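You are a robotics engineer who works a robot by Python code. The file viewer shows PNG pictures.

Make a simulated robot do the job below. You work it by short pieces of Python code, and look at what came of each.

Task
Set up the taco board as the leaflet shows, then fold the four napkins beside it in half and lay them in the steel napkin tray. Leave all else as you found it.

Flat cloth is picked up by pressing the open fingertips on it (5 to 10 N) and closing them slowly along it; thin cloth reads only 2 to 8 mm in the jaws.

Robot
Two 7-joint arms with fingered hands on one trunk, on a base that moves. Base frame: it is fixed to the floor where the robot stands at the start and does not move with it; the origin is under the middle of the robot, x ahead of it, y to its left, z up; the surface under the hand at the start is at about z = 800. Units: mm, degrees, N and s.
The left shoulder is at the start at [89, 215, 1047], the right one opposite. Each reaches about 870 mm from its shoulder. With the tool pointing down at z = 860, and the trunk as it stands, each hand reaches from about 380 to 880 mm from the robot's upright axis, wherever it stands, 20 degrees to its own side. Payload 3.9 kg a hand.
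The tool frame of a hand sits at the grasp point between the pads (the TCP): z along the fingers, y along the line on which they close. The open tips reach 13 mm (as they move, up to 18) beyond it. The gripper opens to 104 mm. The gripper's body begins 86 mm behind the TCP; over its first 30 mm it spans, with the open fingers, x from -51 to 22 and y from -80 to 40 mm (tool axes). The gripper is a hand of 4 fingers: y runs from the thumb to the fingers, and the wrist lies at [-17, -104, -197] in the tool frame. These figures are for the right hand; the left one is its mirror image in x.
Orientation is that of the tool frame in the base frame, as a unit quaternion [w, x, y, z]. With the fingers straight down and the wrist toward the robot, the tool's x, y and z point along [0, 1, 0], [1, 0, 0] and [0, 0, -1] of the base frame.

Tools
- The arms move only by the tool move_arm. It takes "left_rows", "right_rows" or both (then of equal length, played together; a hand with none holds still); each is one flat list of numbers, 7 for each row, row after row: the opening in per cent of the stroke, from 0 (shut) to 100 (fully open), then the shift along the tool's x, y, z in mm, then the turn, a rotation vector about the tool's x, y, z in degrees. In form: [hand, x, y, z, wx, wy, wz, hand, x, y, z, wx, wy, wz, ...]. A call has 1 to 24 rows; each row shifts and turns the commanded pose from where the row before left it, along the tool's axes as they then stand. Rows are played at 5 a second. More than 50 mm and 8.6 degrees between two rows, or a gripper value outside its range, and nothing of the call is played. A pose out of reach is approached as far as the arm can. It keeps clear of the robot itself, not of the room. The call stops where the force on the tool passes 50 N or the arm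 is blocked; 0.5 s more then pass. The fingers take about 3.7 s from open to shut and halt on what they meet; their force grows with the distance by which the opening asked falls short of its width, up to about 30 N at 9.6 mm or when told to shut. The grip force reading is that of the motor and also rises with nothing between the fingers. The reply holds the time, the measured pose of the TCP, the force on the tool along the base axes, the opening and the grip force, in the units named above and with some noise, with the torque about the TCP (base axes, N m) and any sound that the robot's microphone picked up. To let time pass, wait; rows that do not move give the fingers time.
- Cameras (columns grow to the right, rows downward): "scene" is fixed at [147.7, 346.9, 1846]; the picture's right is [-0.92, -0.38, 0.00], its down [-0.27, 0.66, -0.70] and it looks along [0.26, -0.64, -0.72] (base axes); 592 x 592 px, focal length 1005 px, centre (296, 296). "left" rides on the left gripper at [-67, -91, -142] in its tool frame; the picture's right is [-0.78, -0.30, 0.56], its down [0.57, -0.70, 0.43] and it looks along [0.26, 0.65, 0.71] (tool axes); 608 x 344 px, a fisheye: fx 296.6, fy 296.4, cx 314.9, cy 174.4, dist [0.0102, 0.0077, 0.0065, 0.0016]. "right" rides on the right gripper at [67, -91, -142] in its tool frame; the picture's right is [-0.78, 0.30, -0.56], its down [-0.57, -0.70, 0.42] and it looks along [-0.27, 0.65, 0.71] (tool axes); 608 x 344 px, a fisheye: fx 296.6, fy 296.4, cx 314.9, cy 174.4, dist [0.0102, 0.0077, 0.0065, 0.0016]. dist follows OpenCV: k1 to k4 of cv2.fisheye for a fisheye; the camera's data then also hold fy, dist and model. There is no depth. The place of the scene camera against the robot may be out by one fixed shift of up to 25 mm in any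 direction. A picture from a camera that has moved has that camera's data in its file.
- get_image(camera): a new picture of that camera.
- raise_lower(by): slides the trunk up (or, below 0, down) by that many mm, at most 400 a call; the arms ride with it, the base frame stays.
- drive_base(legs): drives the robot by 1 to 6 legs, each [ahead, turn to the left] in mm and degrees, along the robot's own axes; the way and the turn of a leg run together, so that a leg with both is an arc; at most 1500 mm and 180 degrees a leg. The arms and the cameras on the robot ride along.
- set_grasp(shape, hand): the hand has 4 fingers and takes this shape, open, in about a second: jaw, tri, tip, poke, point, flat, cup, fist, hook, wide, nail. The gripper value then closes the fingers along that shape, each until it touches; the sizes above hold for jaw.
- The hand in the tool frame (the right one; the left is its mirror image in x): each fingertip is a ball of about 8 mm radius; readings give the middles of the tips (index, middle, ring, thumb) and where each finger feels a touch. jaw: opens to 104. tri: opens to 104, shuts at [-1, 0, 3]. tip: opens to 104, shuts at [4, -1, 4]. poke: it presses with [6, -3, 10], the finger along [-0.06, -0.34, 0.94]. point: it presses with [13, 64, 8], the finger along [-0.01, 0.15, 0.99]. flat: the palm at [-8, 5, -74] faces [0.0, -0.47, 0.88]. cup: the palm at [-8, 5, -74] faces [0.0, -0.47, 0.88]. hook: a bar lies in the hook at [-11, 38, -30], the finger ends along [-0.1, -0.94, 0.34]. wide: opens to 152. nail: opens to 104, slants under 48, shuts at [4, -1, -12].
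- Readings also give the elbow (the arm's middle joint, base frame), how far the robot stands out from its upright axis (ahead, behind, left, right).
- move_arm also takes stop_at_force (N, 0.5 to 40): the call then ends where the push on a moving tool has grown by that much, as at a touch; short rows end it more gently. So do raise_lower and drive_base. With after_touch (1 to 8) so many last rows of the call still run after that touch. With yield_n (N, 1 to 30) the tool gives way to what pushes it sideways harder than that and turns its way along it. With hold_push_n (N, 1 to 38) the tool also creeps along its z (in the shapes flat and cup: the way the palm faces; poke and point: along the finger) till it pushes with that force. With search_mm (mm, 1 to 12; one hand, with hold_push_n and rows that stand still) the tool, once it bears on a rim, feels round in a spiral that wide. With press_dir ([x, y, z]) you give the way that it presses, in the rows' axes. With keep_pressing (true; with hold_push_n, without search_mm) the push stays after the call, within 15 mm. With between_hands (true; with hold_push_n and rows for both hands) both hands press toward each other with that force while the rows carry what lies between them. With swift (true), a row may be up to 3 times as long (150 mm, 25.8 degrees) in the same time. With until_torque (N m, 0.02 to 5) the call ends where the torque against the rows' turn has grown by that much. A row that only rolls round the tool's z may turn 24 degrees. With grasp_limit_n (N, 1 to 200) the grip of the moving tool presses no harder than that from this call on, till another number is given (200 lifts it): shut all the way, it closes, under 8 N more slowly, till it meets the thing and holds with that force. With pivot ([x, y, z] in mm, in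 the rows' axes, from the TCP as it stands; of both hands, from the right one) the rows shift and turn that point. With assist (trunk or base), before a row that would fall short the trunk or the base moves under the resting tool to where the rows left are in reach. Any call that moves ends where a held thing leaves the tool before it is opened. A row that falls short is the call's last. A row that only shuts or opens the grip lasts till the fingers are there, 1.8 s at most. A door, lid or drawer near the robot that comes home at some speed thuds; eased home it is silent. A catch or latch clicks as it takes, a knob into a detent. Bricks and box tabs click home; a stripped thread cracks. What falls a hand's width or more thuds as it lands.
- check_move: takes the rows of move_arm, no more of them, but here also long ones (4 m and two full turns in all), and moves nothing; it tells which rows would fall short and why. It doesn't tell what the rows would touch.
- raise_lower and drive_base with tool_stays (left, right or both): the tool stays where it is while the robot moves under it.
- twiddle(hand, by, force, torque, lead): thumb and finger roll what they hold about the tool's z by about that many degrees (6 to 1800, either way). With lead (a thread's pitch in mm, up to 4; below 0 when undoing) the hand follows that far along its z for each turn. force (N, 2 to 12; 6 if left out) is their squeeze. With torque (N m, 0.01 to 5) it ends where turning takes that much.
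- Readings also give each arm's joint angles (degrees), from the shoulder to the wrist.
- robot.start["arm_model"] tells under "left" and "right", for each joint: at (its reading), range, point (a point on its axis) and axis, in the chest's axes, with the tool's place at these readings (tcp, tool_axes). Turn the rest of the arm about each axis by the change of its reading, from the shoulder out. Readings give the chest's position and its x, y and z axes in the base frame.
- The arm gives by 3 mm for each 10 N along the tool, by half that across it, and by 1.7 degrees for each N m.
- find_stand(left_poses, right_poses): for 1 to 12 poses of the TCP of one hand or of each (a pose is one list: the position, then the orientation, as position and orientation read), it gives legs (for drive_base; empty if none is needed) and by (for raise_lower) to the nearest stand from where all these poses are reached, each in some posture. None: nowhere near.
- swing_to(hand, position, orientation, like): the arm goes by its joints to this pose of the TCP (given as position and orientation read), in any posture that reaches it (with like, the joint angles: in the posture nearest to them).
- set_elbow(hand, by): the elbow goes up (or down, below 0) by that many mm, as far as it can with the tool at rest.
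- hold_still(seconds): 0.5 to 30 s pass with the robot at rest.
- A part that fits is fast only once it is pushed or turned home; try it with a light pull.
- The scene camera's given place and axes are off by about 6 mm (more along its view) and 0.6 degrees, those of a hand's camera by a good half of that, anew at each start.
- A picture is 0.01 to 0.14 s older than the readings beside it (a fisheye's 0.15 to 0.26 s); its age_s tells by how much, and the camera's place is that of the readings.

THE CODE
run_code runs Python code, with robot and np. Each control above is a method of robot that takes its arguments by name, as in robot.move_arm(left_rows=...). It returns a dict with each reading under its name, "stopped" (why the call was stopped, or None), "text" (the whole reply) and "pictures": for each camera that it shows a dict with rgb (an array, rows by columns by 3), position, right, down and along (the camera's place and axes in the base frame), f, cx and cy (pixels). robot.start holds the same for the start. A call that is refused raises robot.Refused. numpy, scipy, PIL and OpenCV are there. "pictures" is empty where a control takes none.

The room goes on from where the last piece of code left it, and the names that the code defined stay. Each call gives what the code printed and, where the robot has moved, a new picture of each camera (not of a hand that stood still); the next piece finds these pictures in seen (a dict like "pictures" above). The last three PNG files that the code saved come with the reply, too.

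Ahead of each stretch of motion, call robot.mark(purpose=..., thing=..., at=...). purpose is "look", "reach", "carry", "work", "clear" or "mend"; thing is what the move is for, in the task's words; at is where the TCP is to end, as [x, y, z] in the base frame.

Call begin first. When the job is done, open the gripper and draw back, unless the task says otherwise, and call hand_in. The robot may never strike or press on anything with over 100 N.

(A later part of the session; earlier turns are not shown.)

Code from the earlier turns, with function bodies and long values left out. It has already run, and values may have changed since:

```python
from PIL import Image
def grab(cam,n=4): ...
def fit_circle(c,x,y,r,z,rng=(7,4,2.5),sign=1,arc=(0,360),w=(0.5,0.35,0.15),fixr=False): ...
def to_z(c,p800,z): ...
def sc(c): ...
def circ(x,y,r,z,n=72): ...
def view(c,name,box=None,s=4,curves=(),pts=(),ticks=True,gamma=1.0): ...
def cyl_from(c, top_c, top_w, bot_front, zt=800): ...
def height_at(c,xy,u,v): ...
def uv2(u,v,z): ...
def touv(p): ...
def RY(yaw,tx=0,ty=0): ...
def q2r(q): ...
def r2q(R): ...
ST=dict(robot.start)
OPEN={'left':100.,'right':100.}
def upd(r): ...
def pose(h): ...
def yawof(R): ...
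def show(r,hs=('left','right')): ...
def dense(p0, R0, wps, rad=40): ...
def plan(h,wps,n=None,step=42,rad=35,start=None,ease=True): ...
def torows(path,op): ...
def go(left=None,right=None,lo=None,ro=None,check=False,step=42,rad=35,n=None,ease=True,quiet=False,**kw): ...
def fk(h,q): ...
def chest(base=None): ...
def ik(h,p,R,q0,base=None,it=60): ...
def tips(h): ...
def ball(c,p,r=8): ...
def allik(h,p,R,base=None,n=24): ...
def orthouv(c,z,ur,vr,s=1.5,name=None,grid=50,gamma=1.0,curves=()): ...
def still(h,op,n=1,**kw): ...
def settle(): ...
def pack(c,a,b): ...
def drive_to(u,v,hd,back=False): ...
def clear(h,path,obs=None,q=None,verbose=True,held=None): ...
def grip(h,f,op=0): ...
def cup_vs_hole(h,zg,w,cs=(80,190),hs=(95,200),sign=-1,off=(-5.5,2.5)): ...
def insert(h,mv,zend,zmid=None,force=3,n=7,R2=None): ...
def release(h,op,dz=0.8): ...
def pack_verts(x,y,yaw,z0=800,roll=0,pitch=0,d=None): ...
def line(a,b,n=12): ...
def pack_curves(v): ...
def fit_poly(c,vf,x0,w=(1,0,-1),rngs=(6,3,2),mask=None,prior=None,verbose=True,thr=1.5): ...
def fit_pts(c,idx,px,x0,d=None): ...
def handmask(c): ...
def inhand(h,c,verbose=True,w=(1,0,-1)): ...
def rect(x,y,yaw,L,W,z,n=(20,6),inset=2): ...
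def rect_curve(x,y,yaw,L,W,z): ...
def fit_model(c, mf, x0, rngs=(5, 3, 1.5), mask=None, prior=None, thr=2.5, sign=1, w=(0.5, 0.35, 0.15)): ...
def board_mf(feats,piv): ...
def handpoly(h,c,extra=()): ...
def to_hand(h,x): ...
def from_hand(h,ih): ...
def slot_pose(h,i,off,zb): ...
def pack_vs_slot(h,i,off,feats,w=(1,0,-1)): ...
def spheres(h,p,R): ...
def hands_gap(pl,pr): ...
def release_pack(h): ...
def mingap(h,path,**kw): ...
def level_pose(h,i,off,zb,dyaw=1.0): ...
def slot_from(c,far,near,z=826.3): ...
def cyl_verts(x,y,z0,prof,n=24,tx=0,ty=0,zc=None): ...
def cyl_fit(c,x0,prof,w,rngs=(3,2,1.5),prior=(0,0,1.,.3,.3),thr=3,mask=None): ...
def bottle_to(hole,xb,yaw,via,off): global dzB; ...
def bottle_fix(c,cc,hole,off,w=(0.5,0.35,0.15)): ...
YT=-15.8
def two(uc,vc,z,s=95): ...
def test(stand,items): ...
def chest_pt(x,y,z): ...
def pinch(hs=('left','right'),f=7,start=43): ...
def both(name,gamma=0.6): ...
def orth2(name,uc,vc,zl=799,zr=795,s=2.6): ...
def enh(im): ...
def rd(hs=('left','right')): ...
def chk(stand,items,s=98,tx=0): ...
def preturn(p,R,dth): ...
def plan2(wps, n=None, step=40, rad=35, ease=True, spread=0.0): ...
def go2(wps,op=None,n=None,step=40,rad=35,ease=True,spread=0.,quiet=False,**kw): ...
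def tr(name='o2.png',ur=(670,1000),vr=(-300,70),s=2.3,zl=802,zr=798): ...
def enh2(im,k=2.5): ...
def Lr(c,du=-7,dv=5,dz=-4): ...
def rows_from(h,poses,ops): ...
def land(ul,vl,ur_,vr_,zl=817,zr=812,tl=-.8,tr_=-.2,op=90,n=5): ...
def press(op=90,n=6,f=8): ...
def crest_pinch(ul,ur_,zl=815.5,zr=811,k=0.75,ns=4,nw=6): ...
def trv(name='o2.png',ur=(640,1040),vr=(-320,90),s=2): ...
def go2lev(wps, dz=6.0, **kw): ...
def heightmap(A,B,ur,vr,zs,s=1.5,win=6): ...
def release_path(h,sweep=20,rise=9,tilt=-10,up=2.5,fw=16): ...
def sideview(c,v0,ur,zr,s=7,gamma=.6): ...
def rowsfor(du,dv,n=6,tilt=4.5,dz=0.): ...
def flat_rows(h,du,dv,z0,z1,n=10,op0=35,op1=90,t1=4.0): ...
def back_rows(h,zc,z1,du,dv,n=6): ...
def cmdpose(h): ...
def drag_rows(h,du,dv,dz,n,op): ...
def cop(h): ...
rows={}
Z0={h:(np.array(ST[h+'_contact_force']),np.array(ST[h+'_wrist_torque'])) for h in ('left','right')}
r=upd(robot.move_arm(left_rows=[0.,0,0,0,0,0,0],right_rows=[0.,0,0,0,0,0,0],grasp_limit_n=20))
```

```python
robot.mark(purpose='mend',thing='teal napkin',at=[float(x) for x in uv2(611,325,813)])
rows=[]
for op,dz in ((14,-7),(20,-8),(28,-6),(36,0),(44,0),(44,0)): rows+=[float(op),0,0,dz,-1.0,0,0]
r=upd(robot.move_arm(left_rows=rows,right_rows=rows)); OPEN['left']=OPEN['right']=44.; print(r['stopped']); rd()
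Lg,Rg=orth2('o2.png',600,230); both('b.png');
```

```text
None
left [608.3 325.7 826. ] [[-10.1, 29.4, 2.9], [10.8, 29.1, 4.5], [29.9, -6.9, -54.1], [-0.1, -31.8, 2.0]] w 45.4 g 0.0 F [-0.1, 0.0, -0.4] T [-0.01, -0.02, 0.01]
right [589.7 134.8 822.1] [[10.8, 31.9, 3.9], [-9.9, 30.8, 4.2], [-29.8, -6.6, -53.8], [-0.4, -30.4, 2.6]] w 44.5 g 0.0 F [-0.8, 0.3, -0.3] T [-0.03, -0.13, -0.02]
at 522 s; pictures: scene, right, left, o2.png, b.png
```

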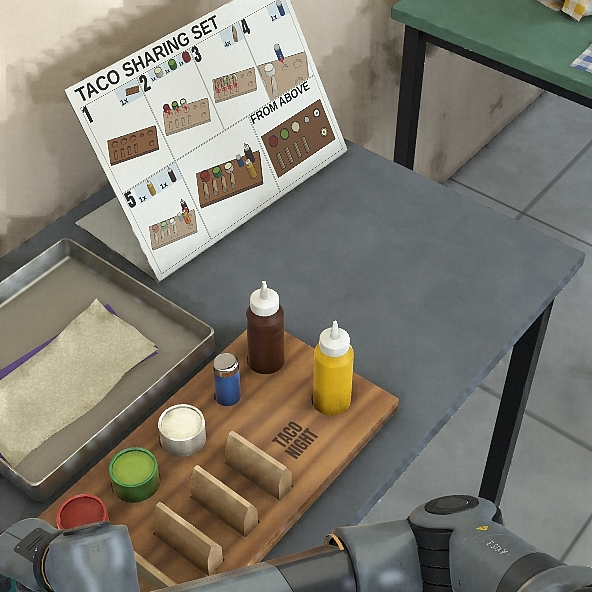

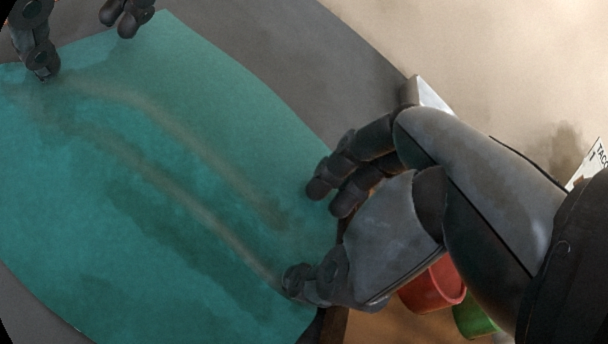

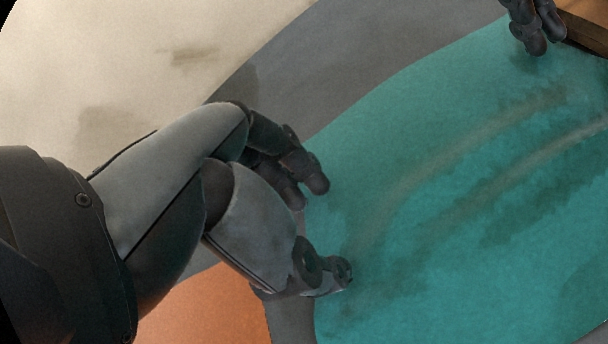

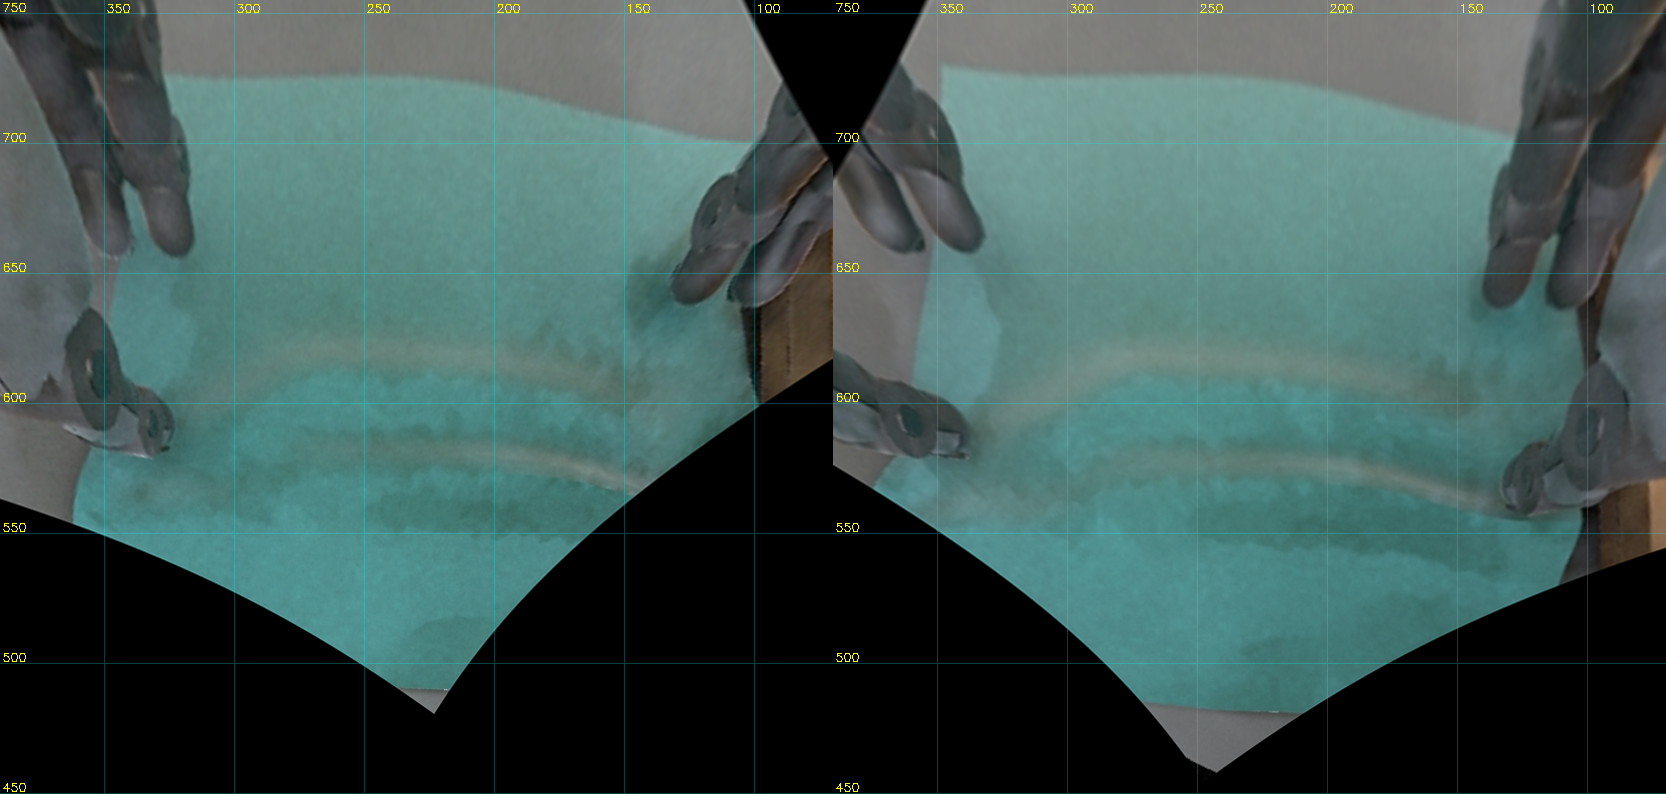

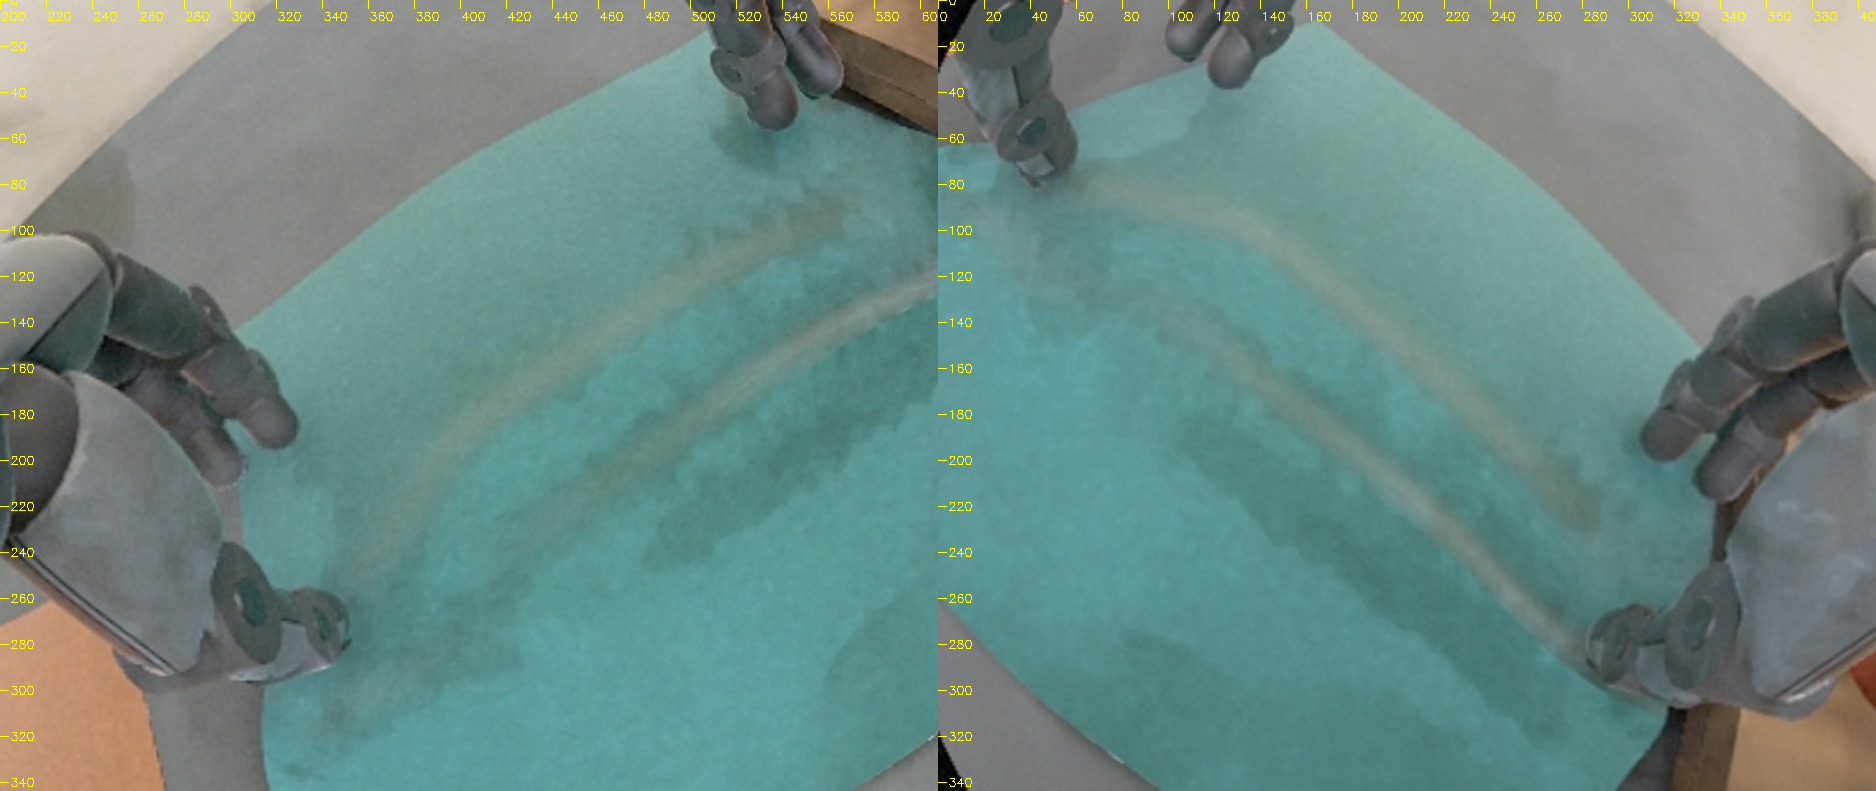

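```python
robot.mark(purpose='work',thing='teal napkin',at=[float(x) for x in uv2(634,318,812)])
rows={}
for h,u0,v0,z1 in (('left',610,318,811.0),('right',595,138,808.2)):
    p,R=pose(h); R2=RY(YT,-6)
    P=[(p,R),(uv2(u0,v0,z1+9),R2),(uv2(u0,v0,z1+4.5),R2),(uv2(u0,v0,z1+1.5),R2),(uv2(u0,v0,z1),R2),(uv2(u0,v0,z1),R2)]+[(uv2(u0+4*i,v0,z1),R2) for i in range(1,7)]
    rows[h+'_rows']=torows(P,44)
r=upd(robot.move_arm(**rows)); print(r['stopped']); rd()
Lg,Rg=orth2('o2.png',610,230); both('b.png');
```

```text
None
left [631.2 317.1 814.9] [[-10.1, 29.4, 2.9], [10.8, 29.1, 4.5], [29.9, -6.9, -54.1], [0.0, -31.3, 3.5]] w 45.5 g 0.1 F [-3.8, 1.3, 5.6] T [0.05, 0.21, -0.02]
right [616.5 138.5 811.1] [[10.8, 31.9, 3.9], [-9.9, 30.8, 4.2], [-29.8, -6.6, -53.8], [1.4, -29.2, 1.9]] w 44.7 g 0.2 F [-4.1, 1.0, 4.9] T [0.07, 0.11, 0.01]
at 525 s; pictures: scene, right, left, o2.png, b.png
```

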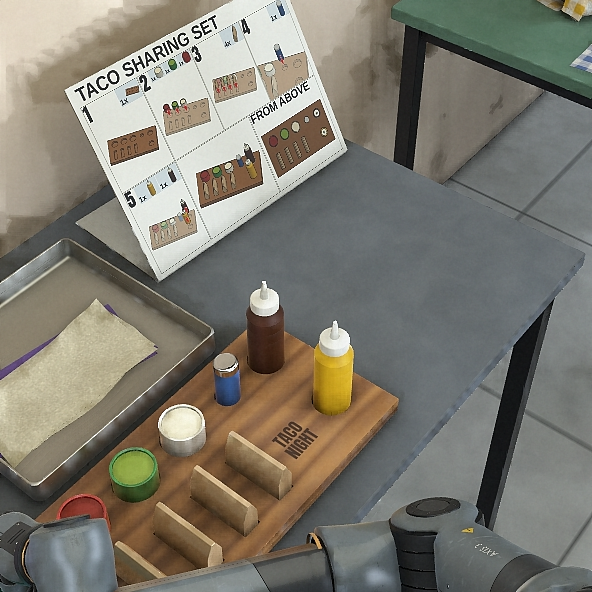

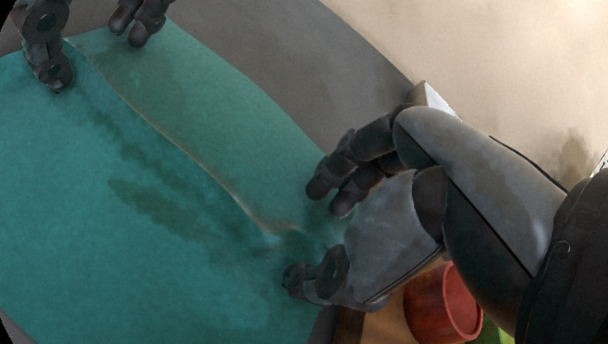

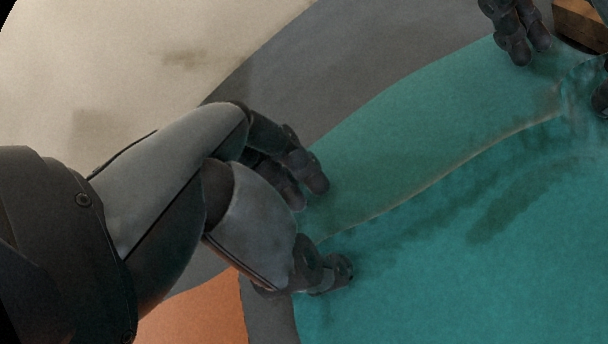

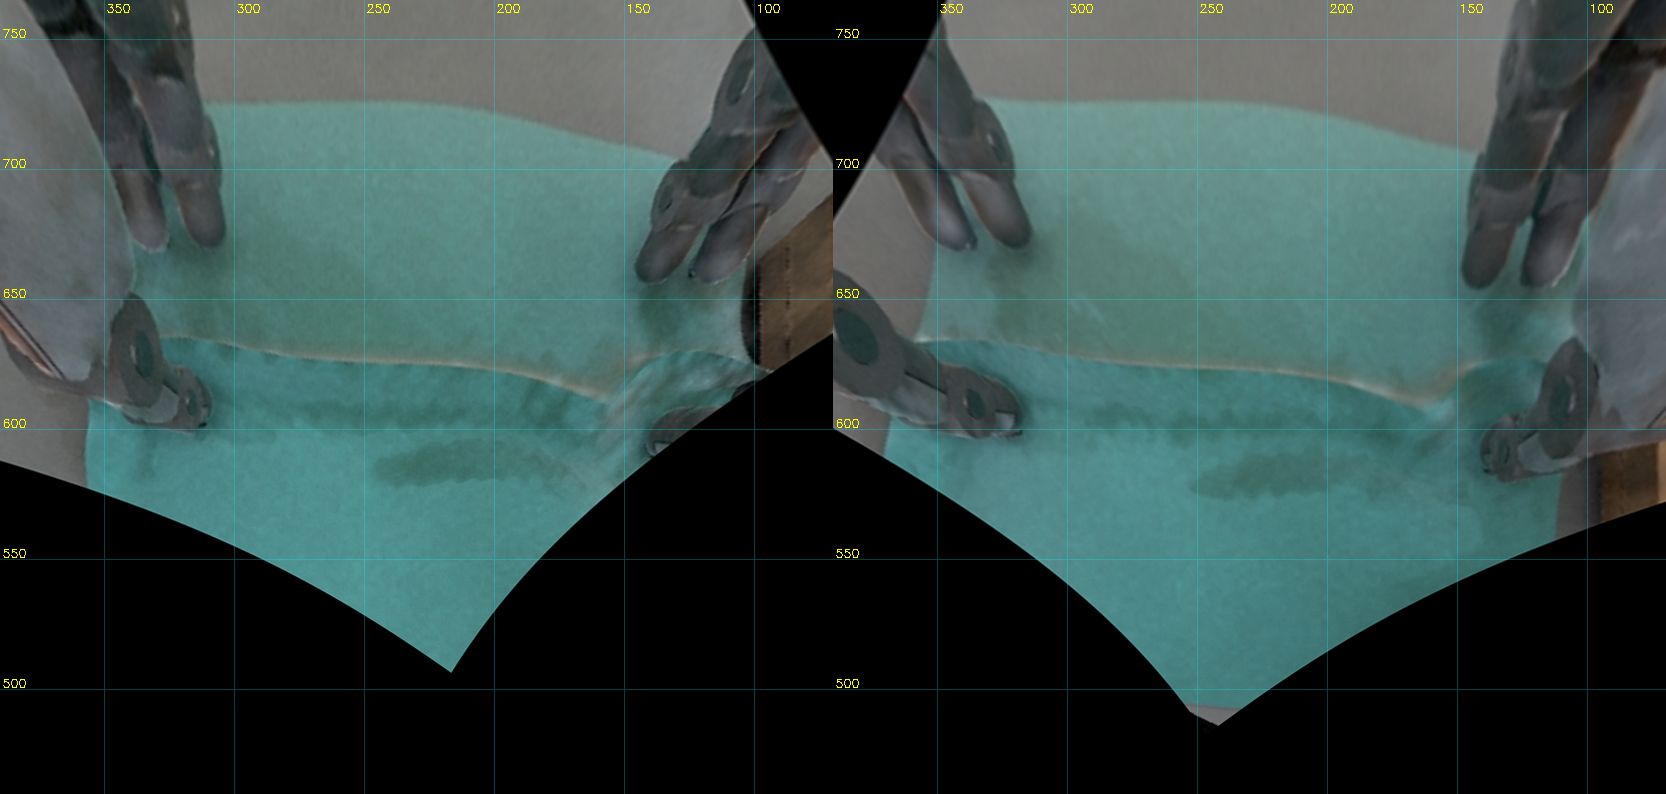

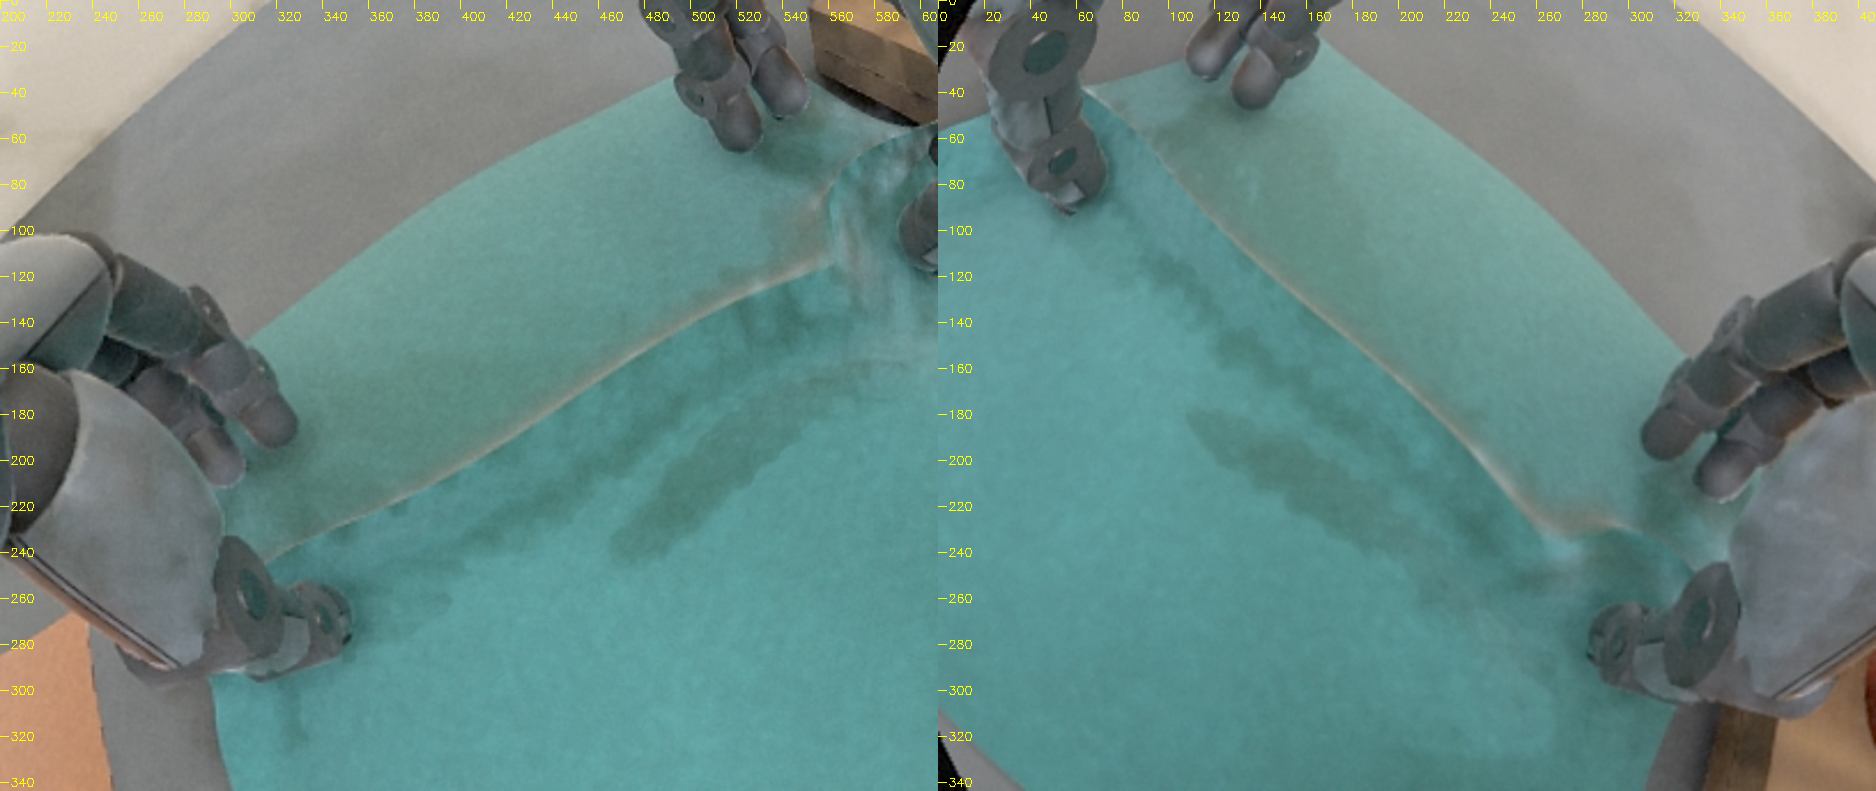

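```python
pl,Rl=pose('left'); pr,Rr=pose('right')
for vl,yl,vr,yr in ((317,0,168,0),(328,0,168,0),(328,-6,168,0),(328,-8,168,3),(317,-8,165,3)):
    rl=torows([(pl,Rl),(uv2(628,vl,813),RY(YT+yl,-1.5))],44); rr=torows([(pr,Rr),(uv2(609,vr,810),RY(YT+yr,-1.5))],44)
    print((vl,yl,vr,yr),robot.check_move(left_rows=rl,right_rows=rr)['text'].split('\n')[0:2])
Lg=grab('left',8); Rg=grab('right',8)
Image.fromarray(np.hstack([view(Lg,None,(470,20,608,170),6,gamma=.6),view(Rg,None,(200,150,360,300),6,gamma=.6)])).save('z.png')
```

```text
(317, 0, 168, 0) ['every row is in reach', 'left fingertips at the last pose, as now bent (base frame): [[719.0, 116.0, 806.0], [725.0, 136.0, 806.0], [693.0, 165.0, 863.0], [666.0, 141.0, 805.0]]']
(328, 0, 168, 0) ['every row is in reach', 'left fingertips at the last pose, as now bent (base frame): [[723.0, 127.0, 806.0], [728.0, 147.0, 806.0], [696.0, 176.0, 863.0], [669.0, 151.0, 805.0]]']
(328, -6, 168, 0) ['every row is in reach', 'left fingertips at the last pose, as now bent (base frame): [[721.0, 124.0, 806.0], [728.0, 144.0, 806.0], [699.0, 176.0, 863.0], [670.0, 154.0, 805.0]]']
(328, -8, 168, 3) ['every row is in reach', 'left fingertips at the last pose, as now bent (base frame): [[720.0, 123.0, 806.0], [728.0, 143.0, 806.0], [700.0, 175.0, 863.0], [670.0, 155.0, 805.0]]']
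(317, -8, 165, 3) ['every row is in reach', 'left fingertips at the last pose, as now bent (base frame): [[717.0, 113.0, 806.0], [725.0, 132.0, 806.0], [697.0, 165.0, 863.0], [667.0, 144.0, 805.0]]']
at 525 s; pictures: scene, z.png
```

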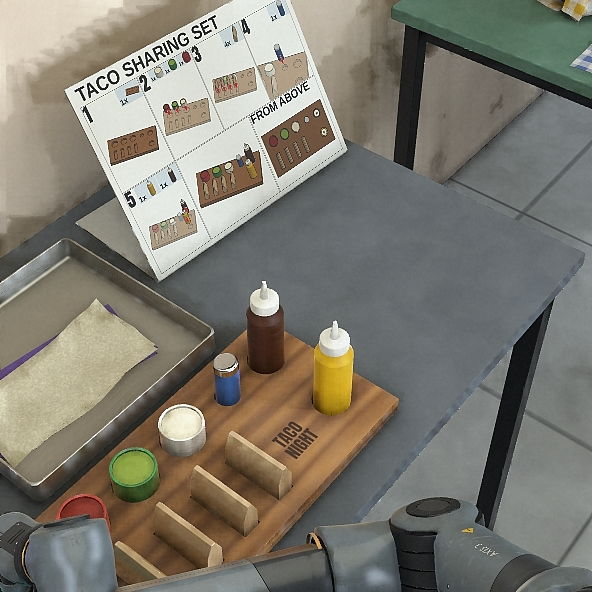

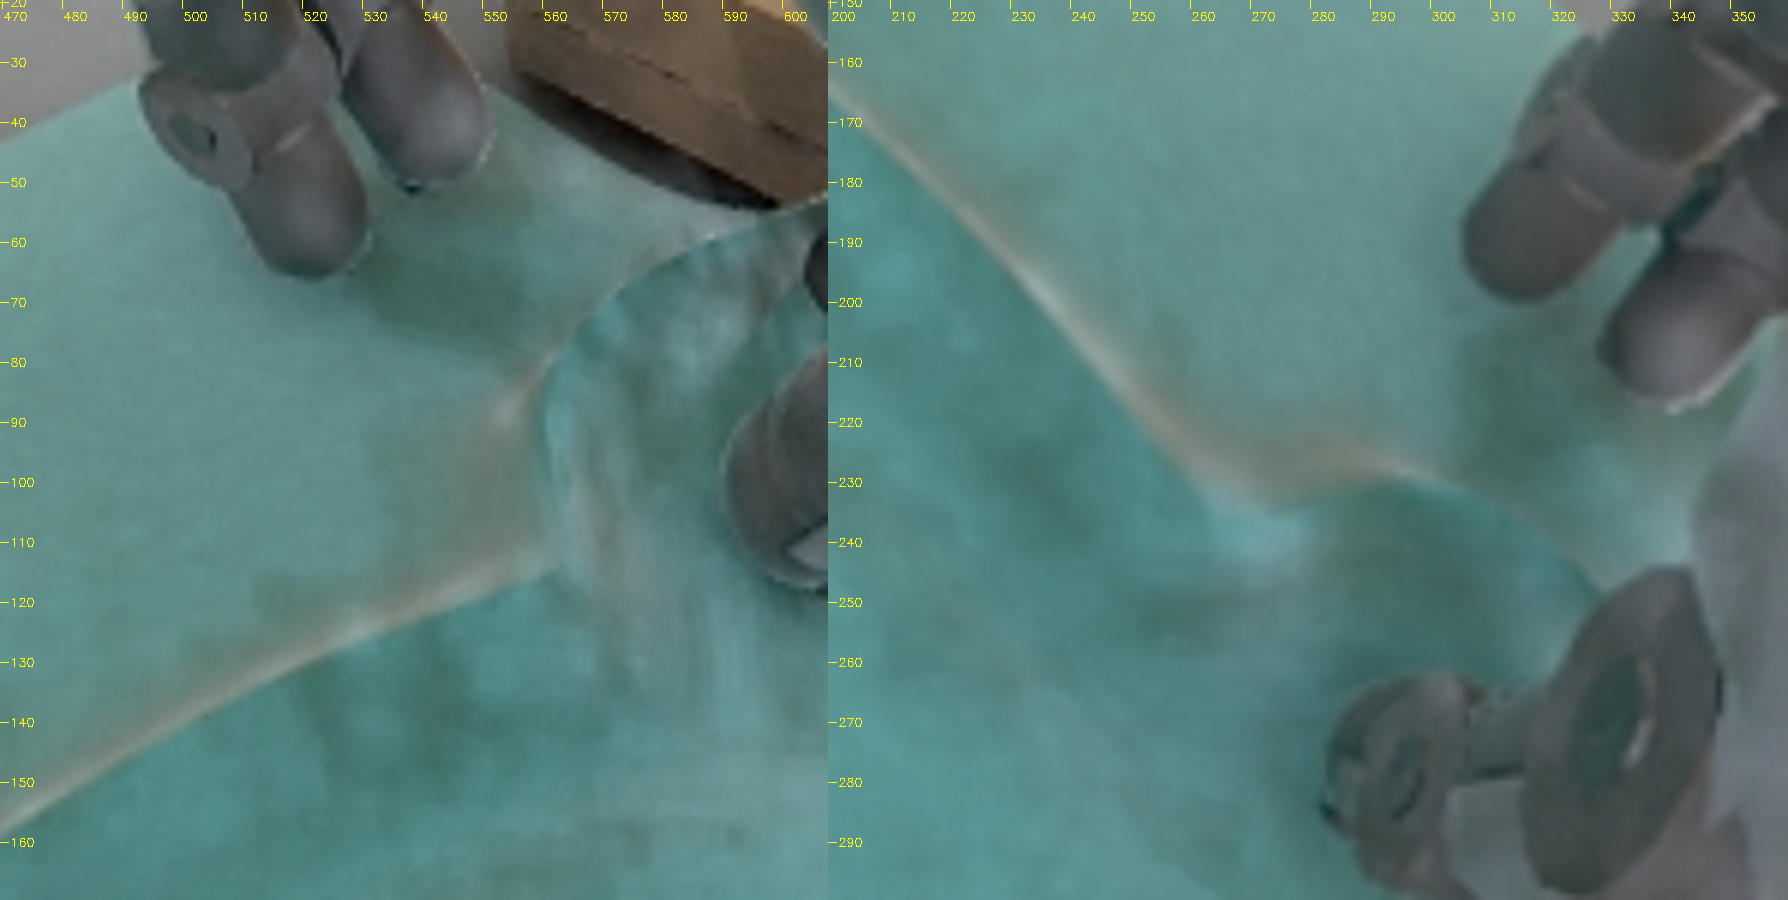

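```python
print('now',hands_gap([pose('left')],[pose('right')]))
for vl,yl,vr,yr in ((317,0,168,0),(330,0,168,0),(330,-6,168,0),(330,-8,168,3),(317,-8,166,4),(330,-10,168,5)):
    print((vl,yl,vr,yr),hands_gap([(uv2(628,vl,813),RY(YT+yl,-1.5))],[(uv2(609,vr,810),RY(YT+yr,-1.5))]),hands_gap([(uv2(620,vl,813),RY(YT+yl,-1.5))],[(uv2(615,vr,810),RY(YT+yr,-1.5))]))
```

```text
now (4, 0, 'cam', 'cam')
(317, 0, 168, 0) (-20, 0, 'cam', 'cam') (-28, 0, 'cam', 'cam')
(330, 0, 168, 0) (-10, 0, 'cam', 'cam') (-15, 0, 'cam', 'cam')
(330, -6, 168, 0) (-4, 0, 'cam', 'cam') (-6, 0, 'cam', 'cam')
(330, -8, 168, 3) (5, 0, 'cam', 'cam') (3, 0, 'cam', 'cam')
(317, -8, 166, 4) (-3, 0, 'cam', 'cam') (-6, 0, 'cam', 'cam')
(330, -10, 168, 5) (12, 0, 'cam', 'cam') (10, 0, 'cam', 'cam')
at 525 s; pictures: none, as the robot has not moved
```

```python
robot.mark(purpose='work',thing='teal napkin',at=[float(x) for x in uv2(629,317,812)])
r=upd(robot.move_arm(left_rows=[44.,0,-2,0.8,2.25,0,0]*2+[0.,0,0,0,0,0,0],grasp_limit_n=18)); OPEN['left']=0.; print(r['stopped'],r['time_s']); rd()
settle(); rd()
Lg,Rg=orth2('o2.png',610,230); both('b.png');
```

```text
None 529.6
left [628.5 316.6 812.8] [[-7.7, 3.0, 4.3], [10.3, 1.2, 3.8], [31.0, -7.6, -58.7], [0.8, -12.2, 4.1]] w 0.0 g 18.1 F [-2.8, -0.3, 6.1] T [0.06, 0.07, 0.04]
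right [618.1 138.7 811.8] [[10.8, 31.9, 3.9], [-9.9, 30.8, 4.2], [-29.8, -6.6, -53.8], [-0.4, -30.6, 3.5]] w 45.6 g 0.1 F [0.7, 1.3, 4.9] T [0.04, 0.02, -0.06]
left [628.5 316.6 812.8] [[-7.7, 3.0, 4.3], [10.3, 1.2, 3.8], [29.6, -6.6, -62.9], [0.8, -12.2, 4.1]] w 0.0 g 18.7 F [-2.9, -0.1, 6.4] T [0.04, 0.06, 0.02]
right [618.3 138.7 811.7] [[10.8, 31.9, 3.9], [-9.9, 30.8, 4.2], [-29.8, -6.6, -53.8], [-0.1, -32.2, 3.2]] w 46.1 g 0.1 F [1.3, 0.9, 4.9] T [0.05, 0.04, -0.05]
at 530 s; pictures: scene, left, o2.png, b.png
```

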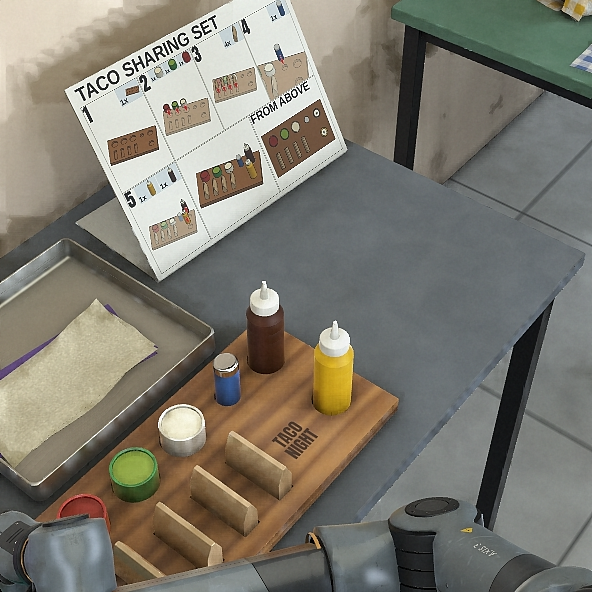

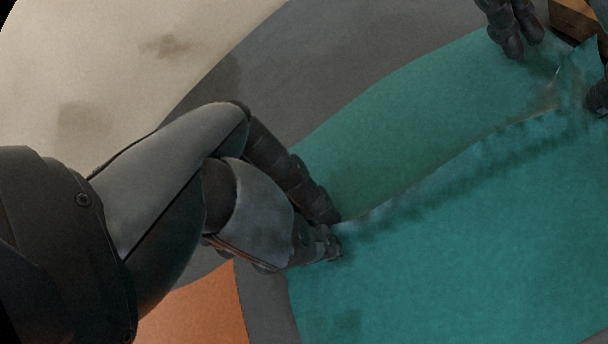

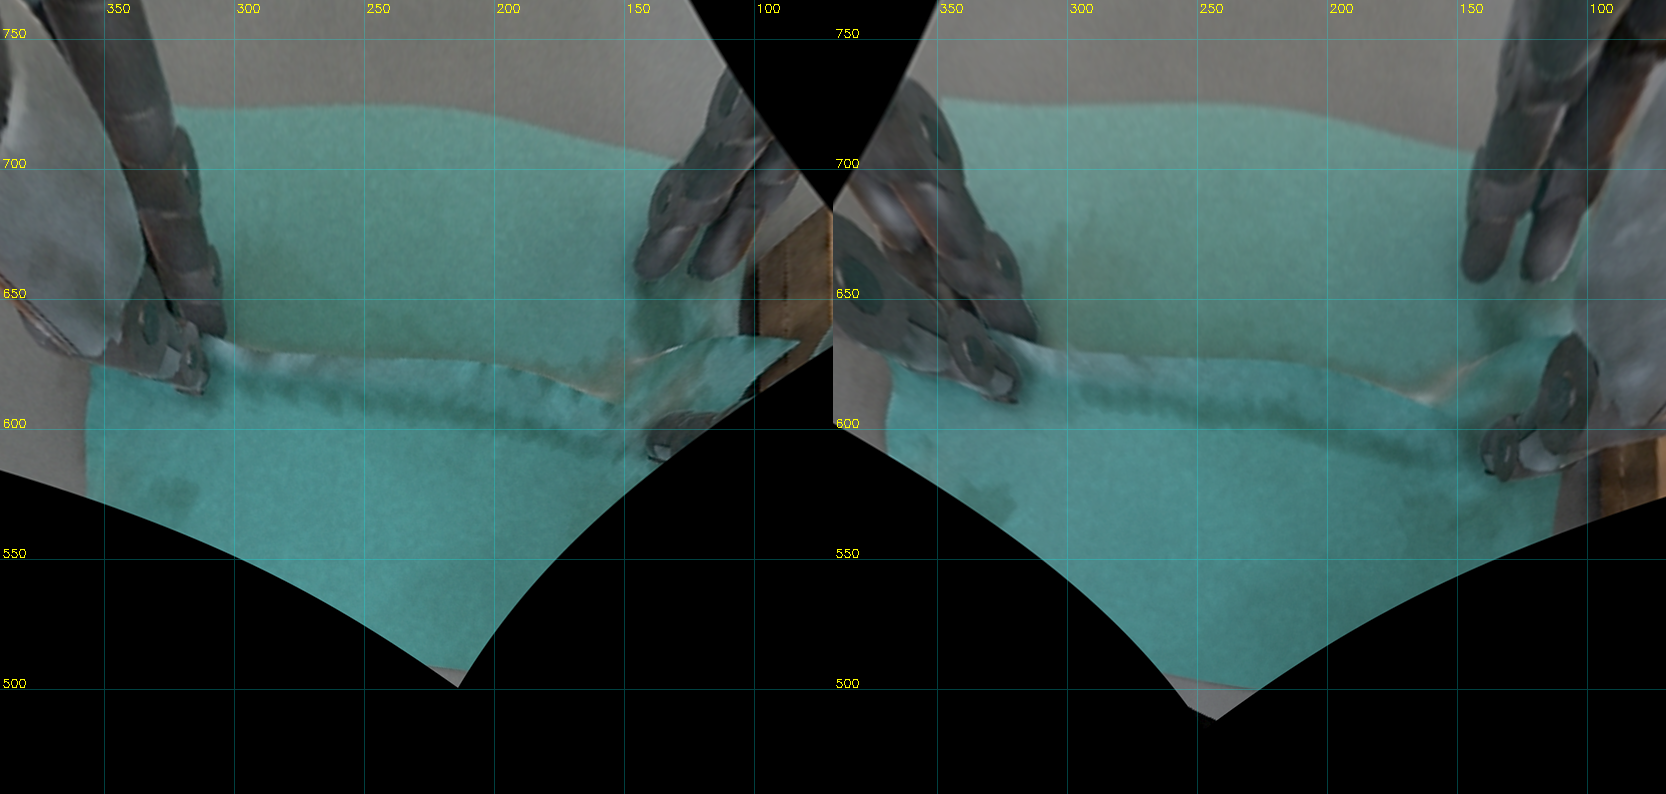

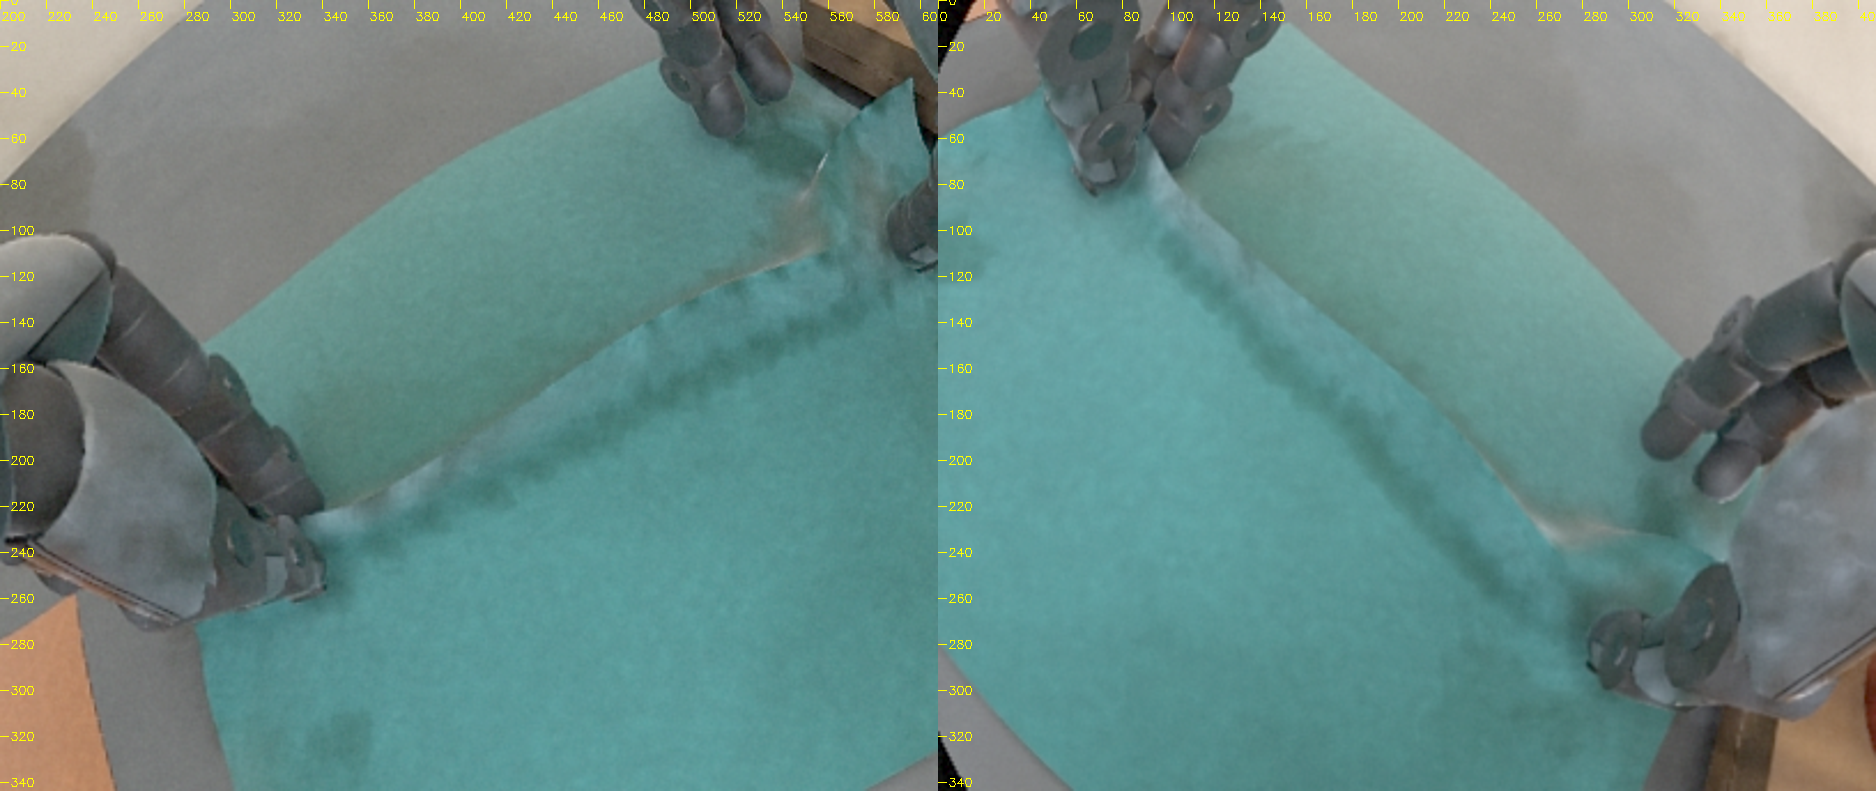

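```python
robot.mark(purpose='reach',thing='teal napkin',at=[float(x) for x in uv2(612,168,811)])
def cmdpose(h):
    p,R=pose(h); F=np.array(ST[h+'_contact_force']); return p-F*np.array([.55,.55,.6]),R
pl,Rl=cmdpose('left'); pr,Rr=cmdpose('right')
RL=RY(YT-5,-1,-6); RR=RY(YT+2,-3,2)
PL=[(pl,Rl),(pl+[0,0,5],Rl),(uv2(629,318,817),RY(YT-2.5,-1,-3))]+[(uv2(629,319,818),RL)]*7
PR=[(pr,Rr),(pr+[0,0,8],Rr),(uv2(614,144,821),RY(YT+1,-4,1)),(uv2(612,158,821),RR),(uv2(611,167,819),RR),(uv2(611,168,814),RR),(uv2(611,168,811),RR),(uv2(611,168,809),RR),(uv2(611,168,808),RR),(uv2(611,168,807.8),RR)]
print(hands_gap(PL,PR))
r=upd(robot.move_arm(left_rows=torows(PL,0),right_rows=torows(PR,44))); print(r['stopped']); rd()
Lg,Rg=orth2('o2.png',610,230); both('b.png');
```

```text
(8, 1, 'cam', 'cam')
None
left [628.4 320.2 818.5] [[-7.7, 3.0, 4.3], [10.3, 1.2, 3.8], [29.9, -4.8, -64.6], [0.8, -12.2, 4.1]] w 0.0 g 17.9 F [0.2, 0.1, -0.8] T [-0.05, -0.02, 0.01]
right [611.7 168.3 810.5] [[10.8, 31.9, 3.9], [-9.9, 30.8, 4.2], [-29.8, -6.6, -53.8], [0.5, -31.0, 4.0]] w 45.2 g 0.0 F [-1.1, 0.5, 5.7] T [-0.04, 0.09, -0.04]
at 532 s; pictures: scene, right, left, o2.png, b.png
```

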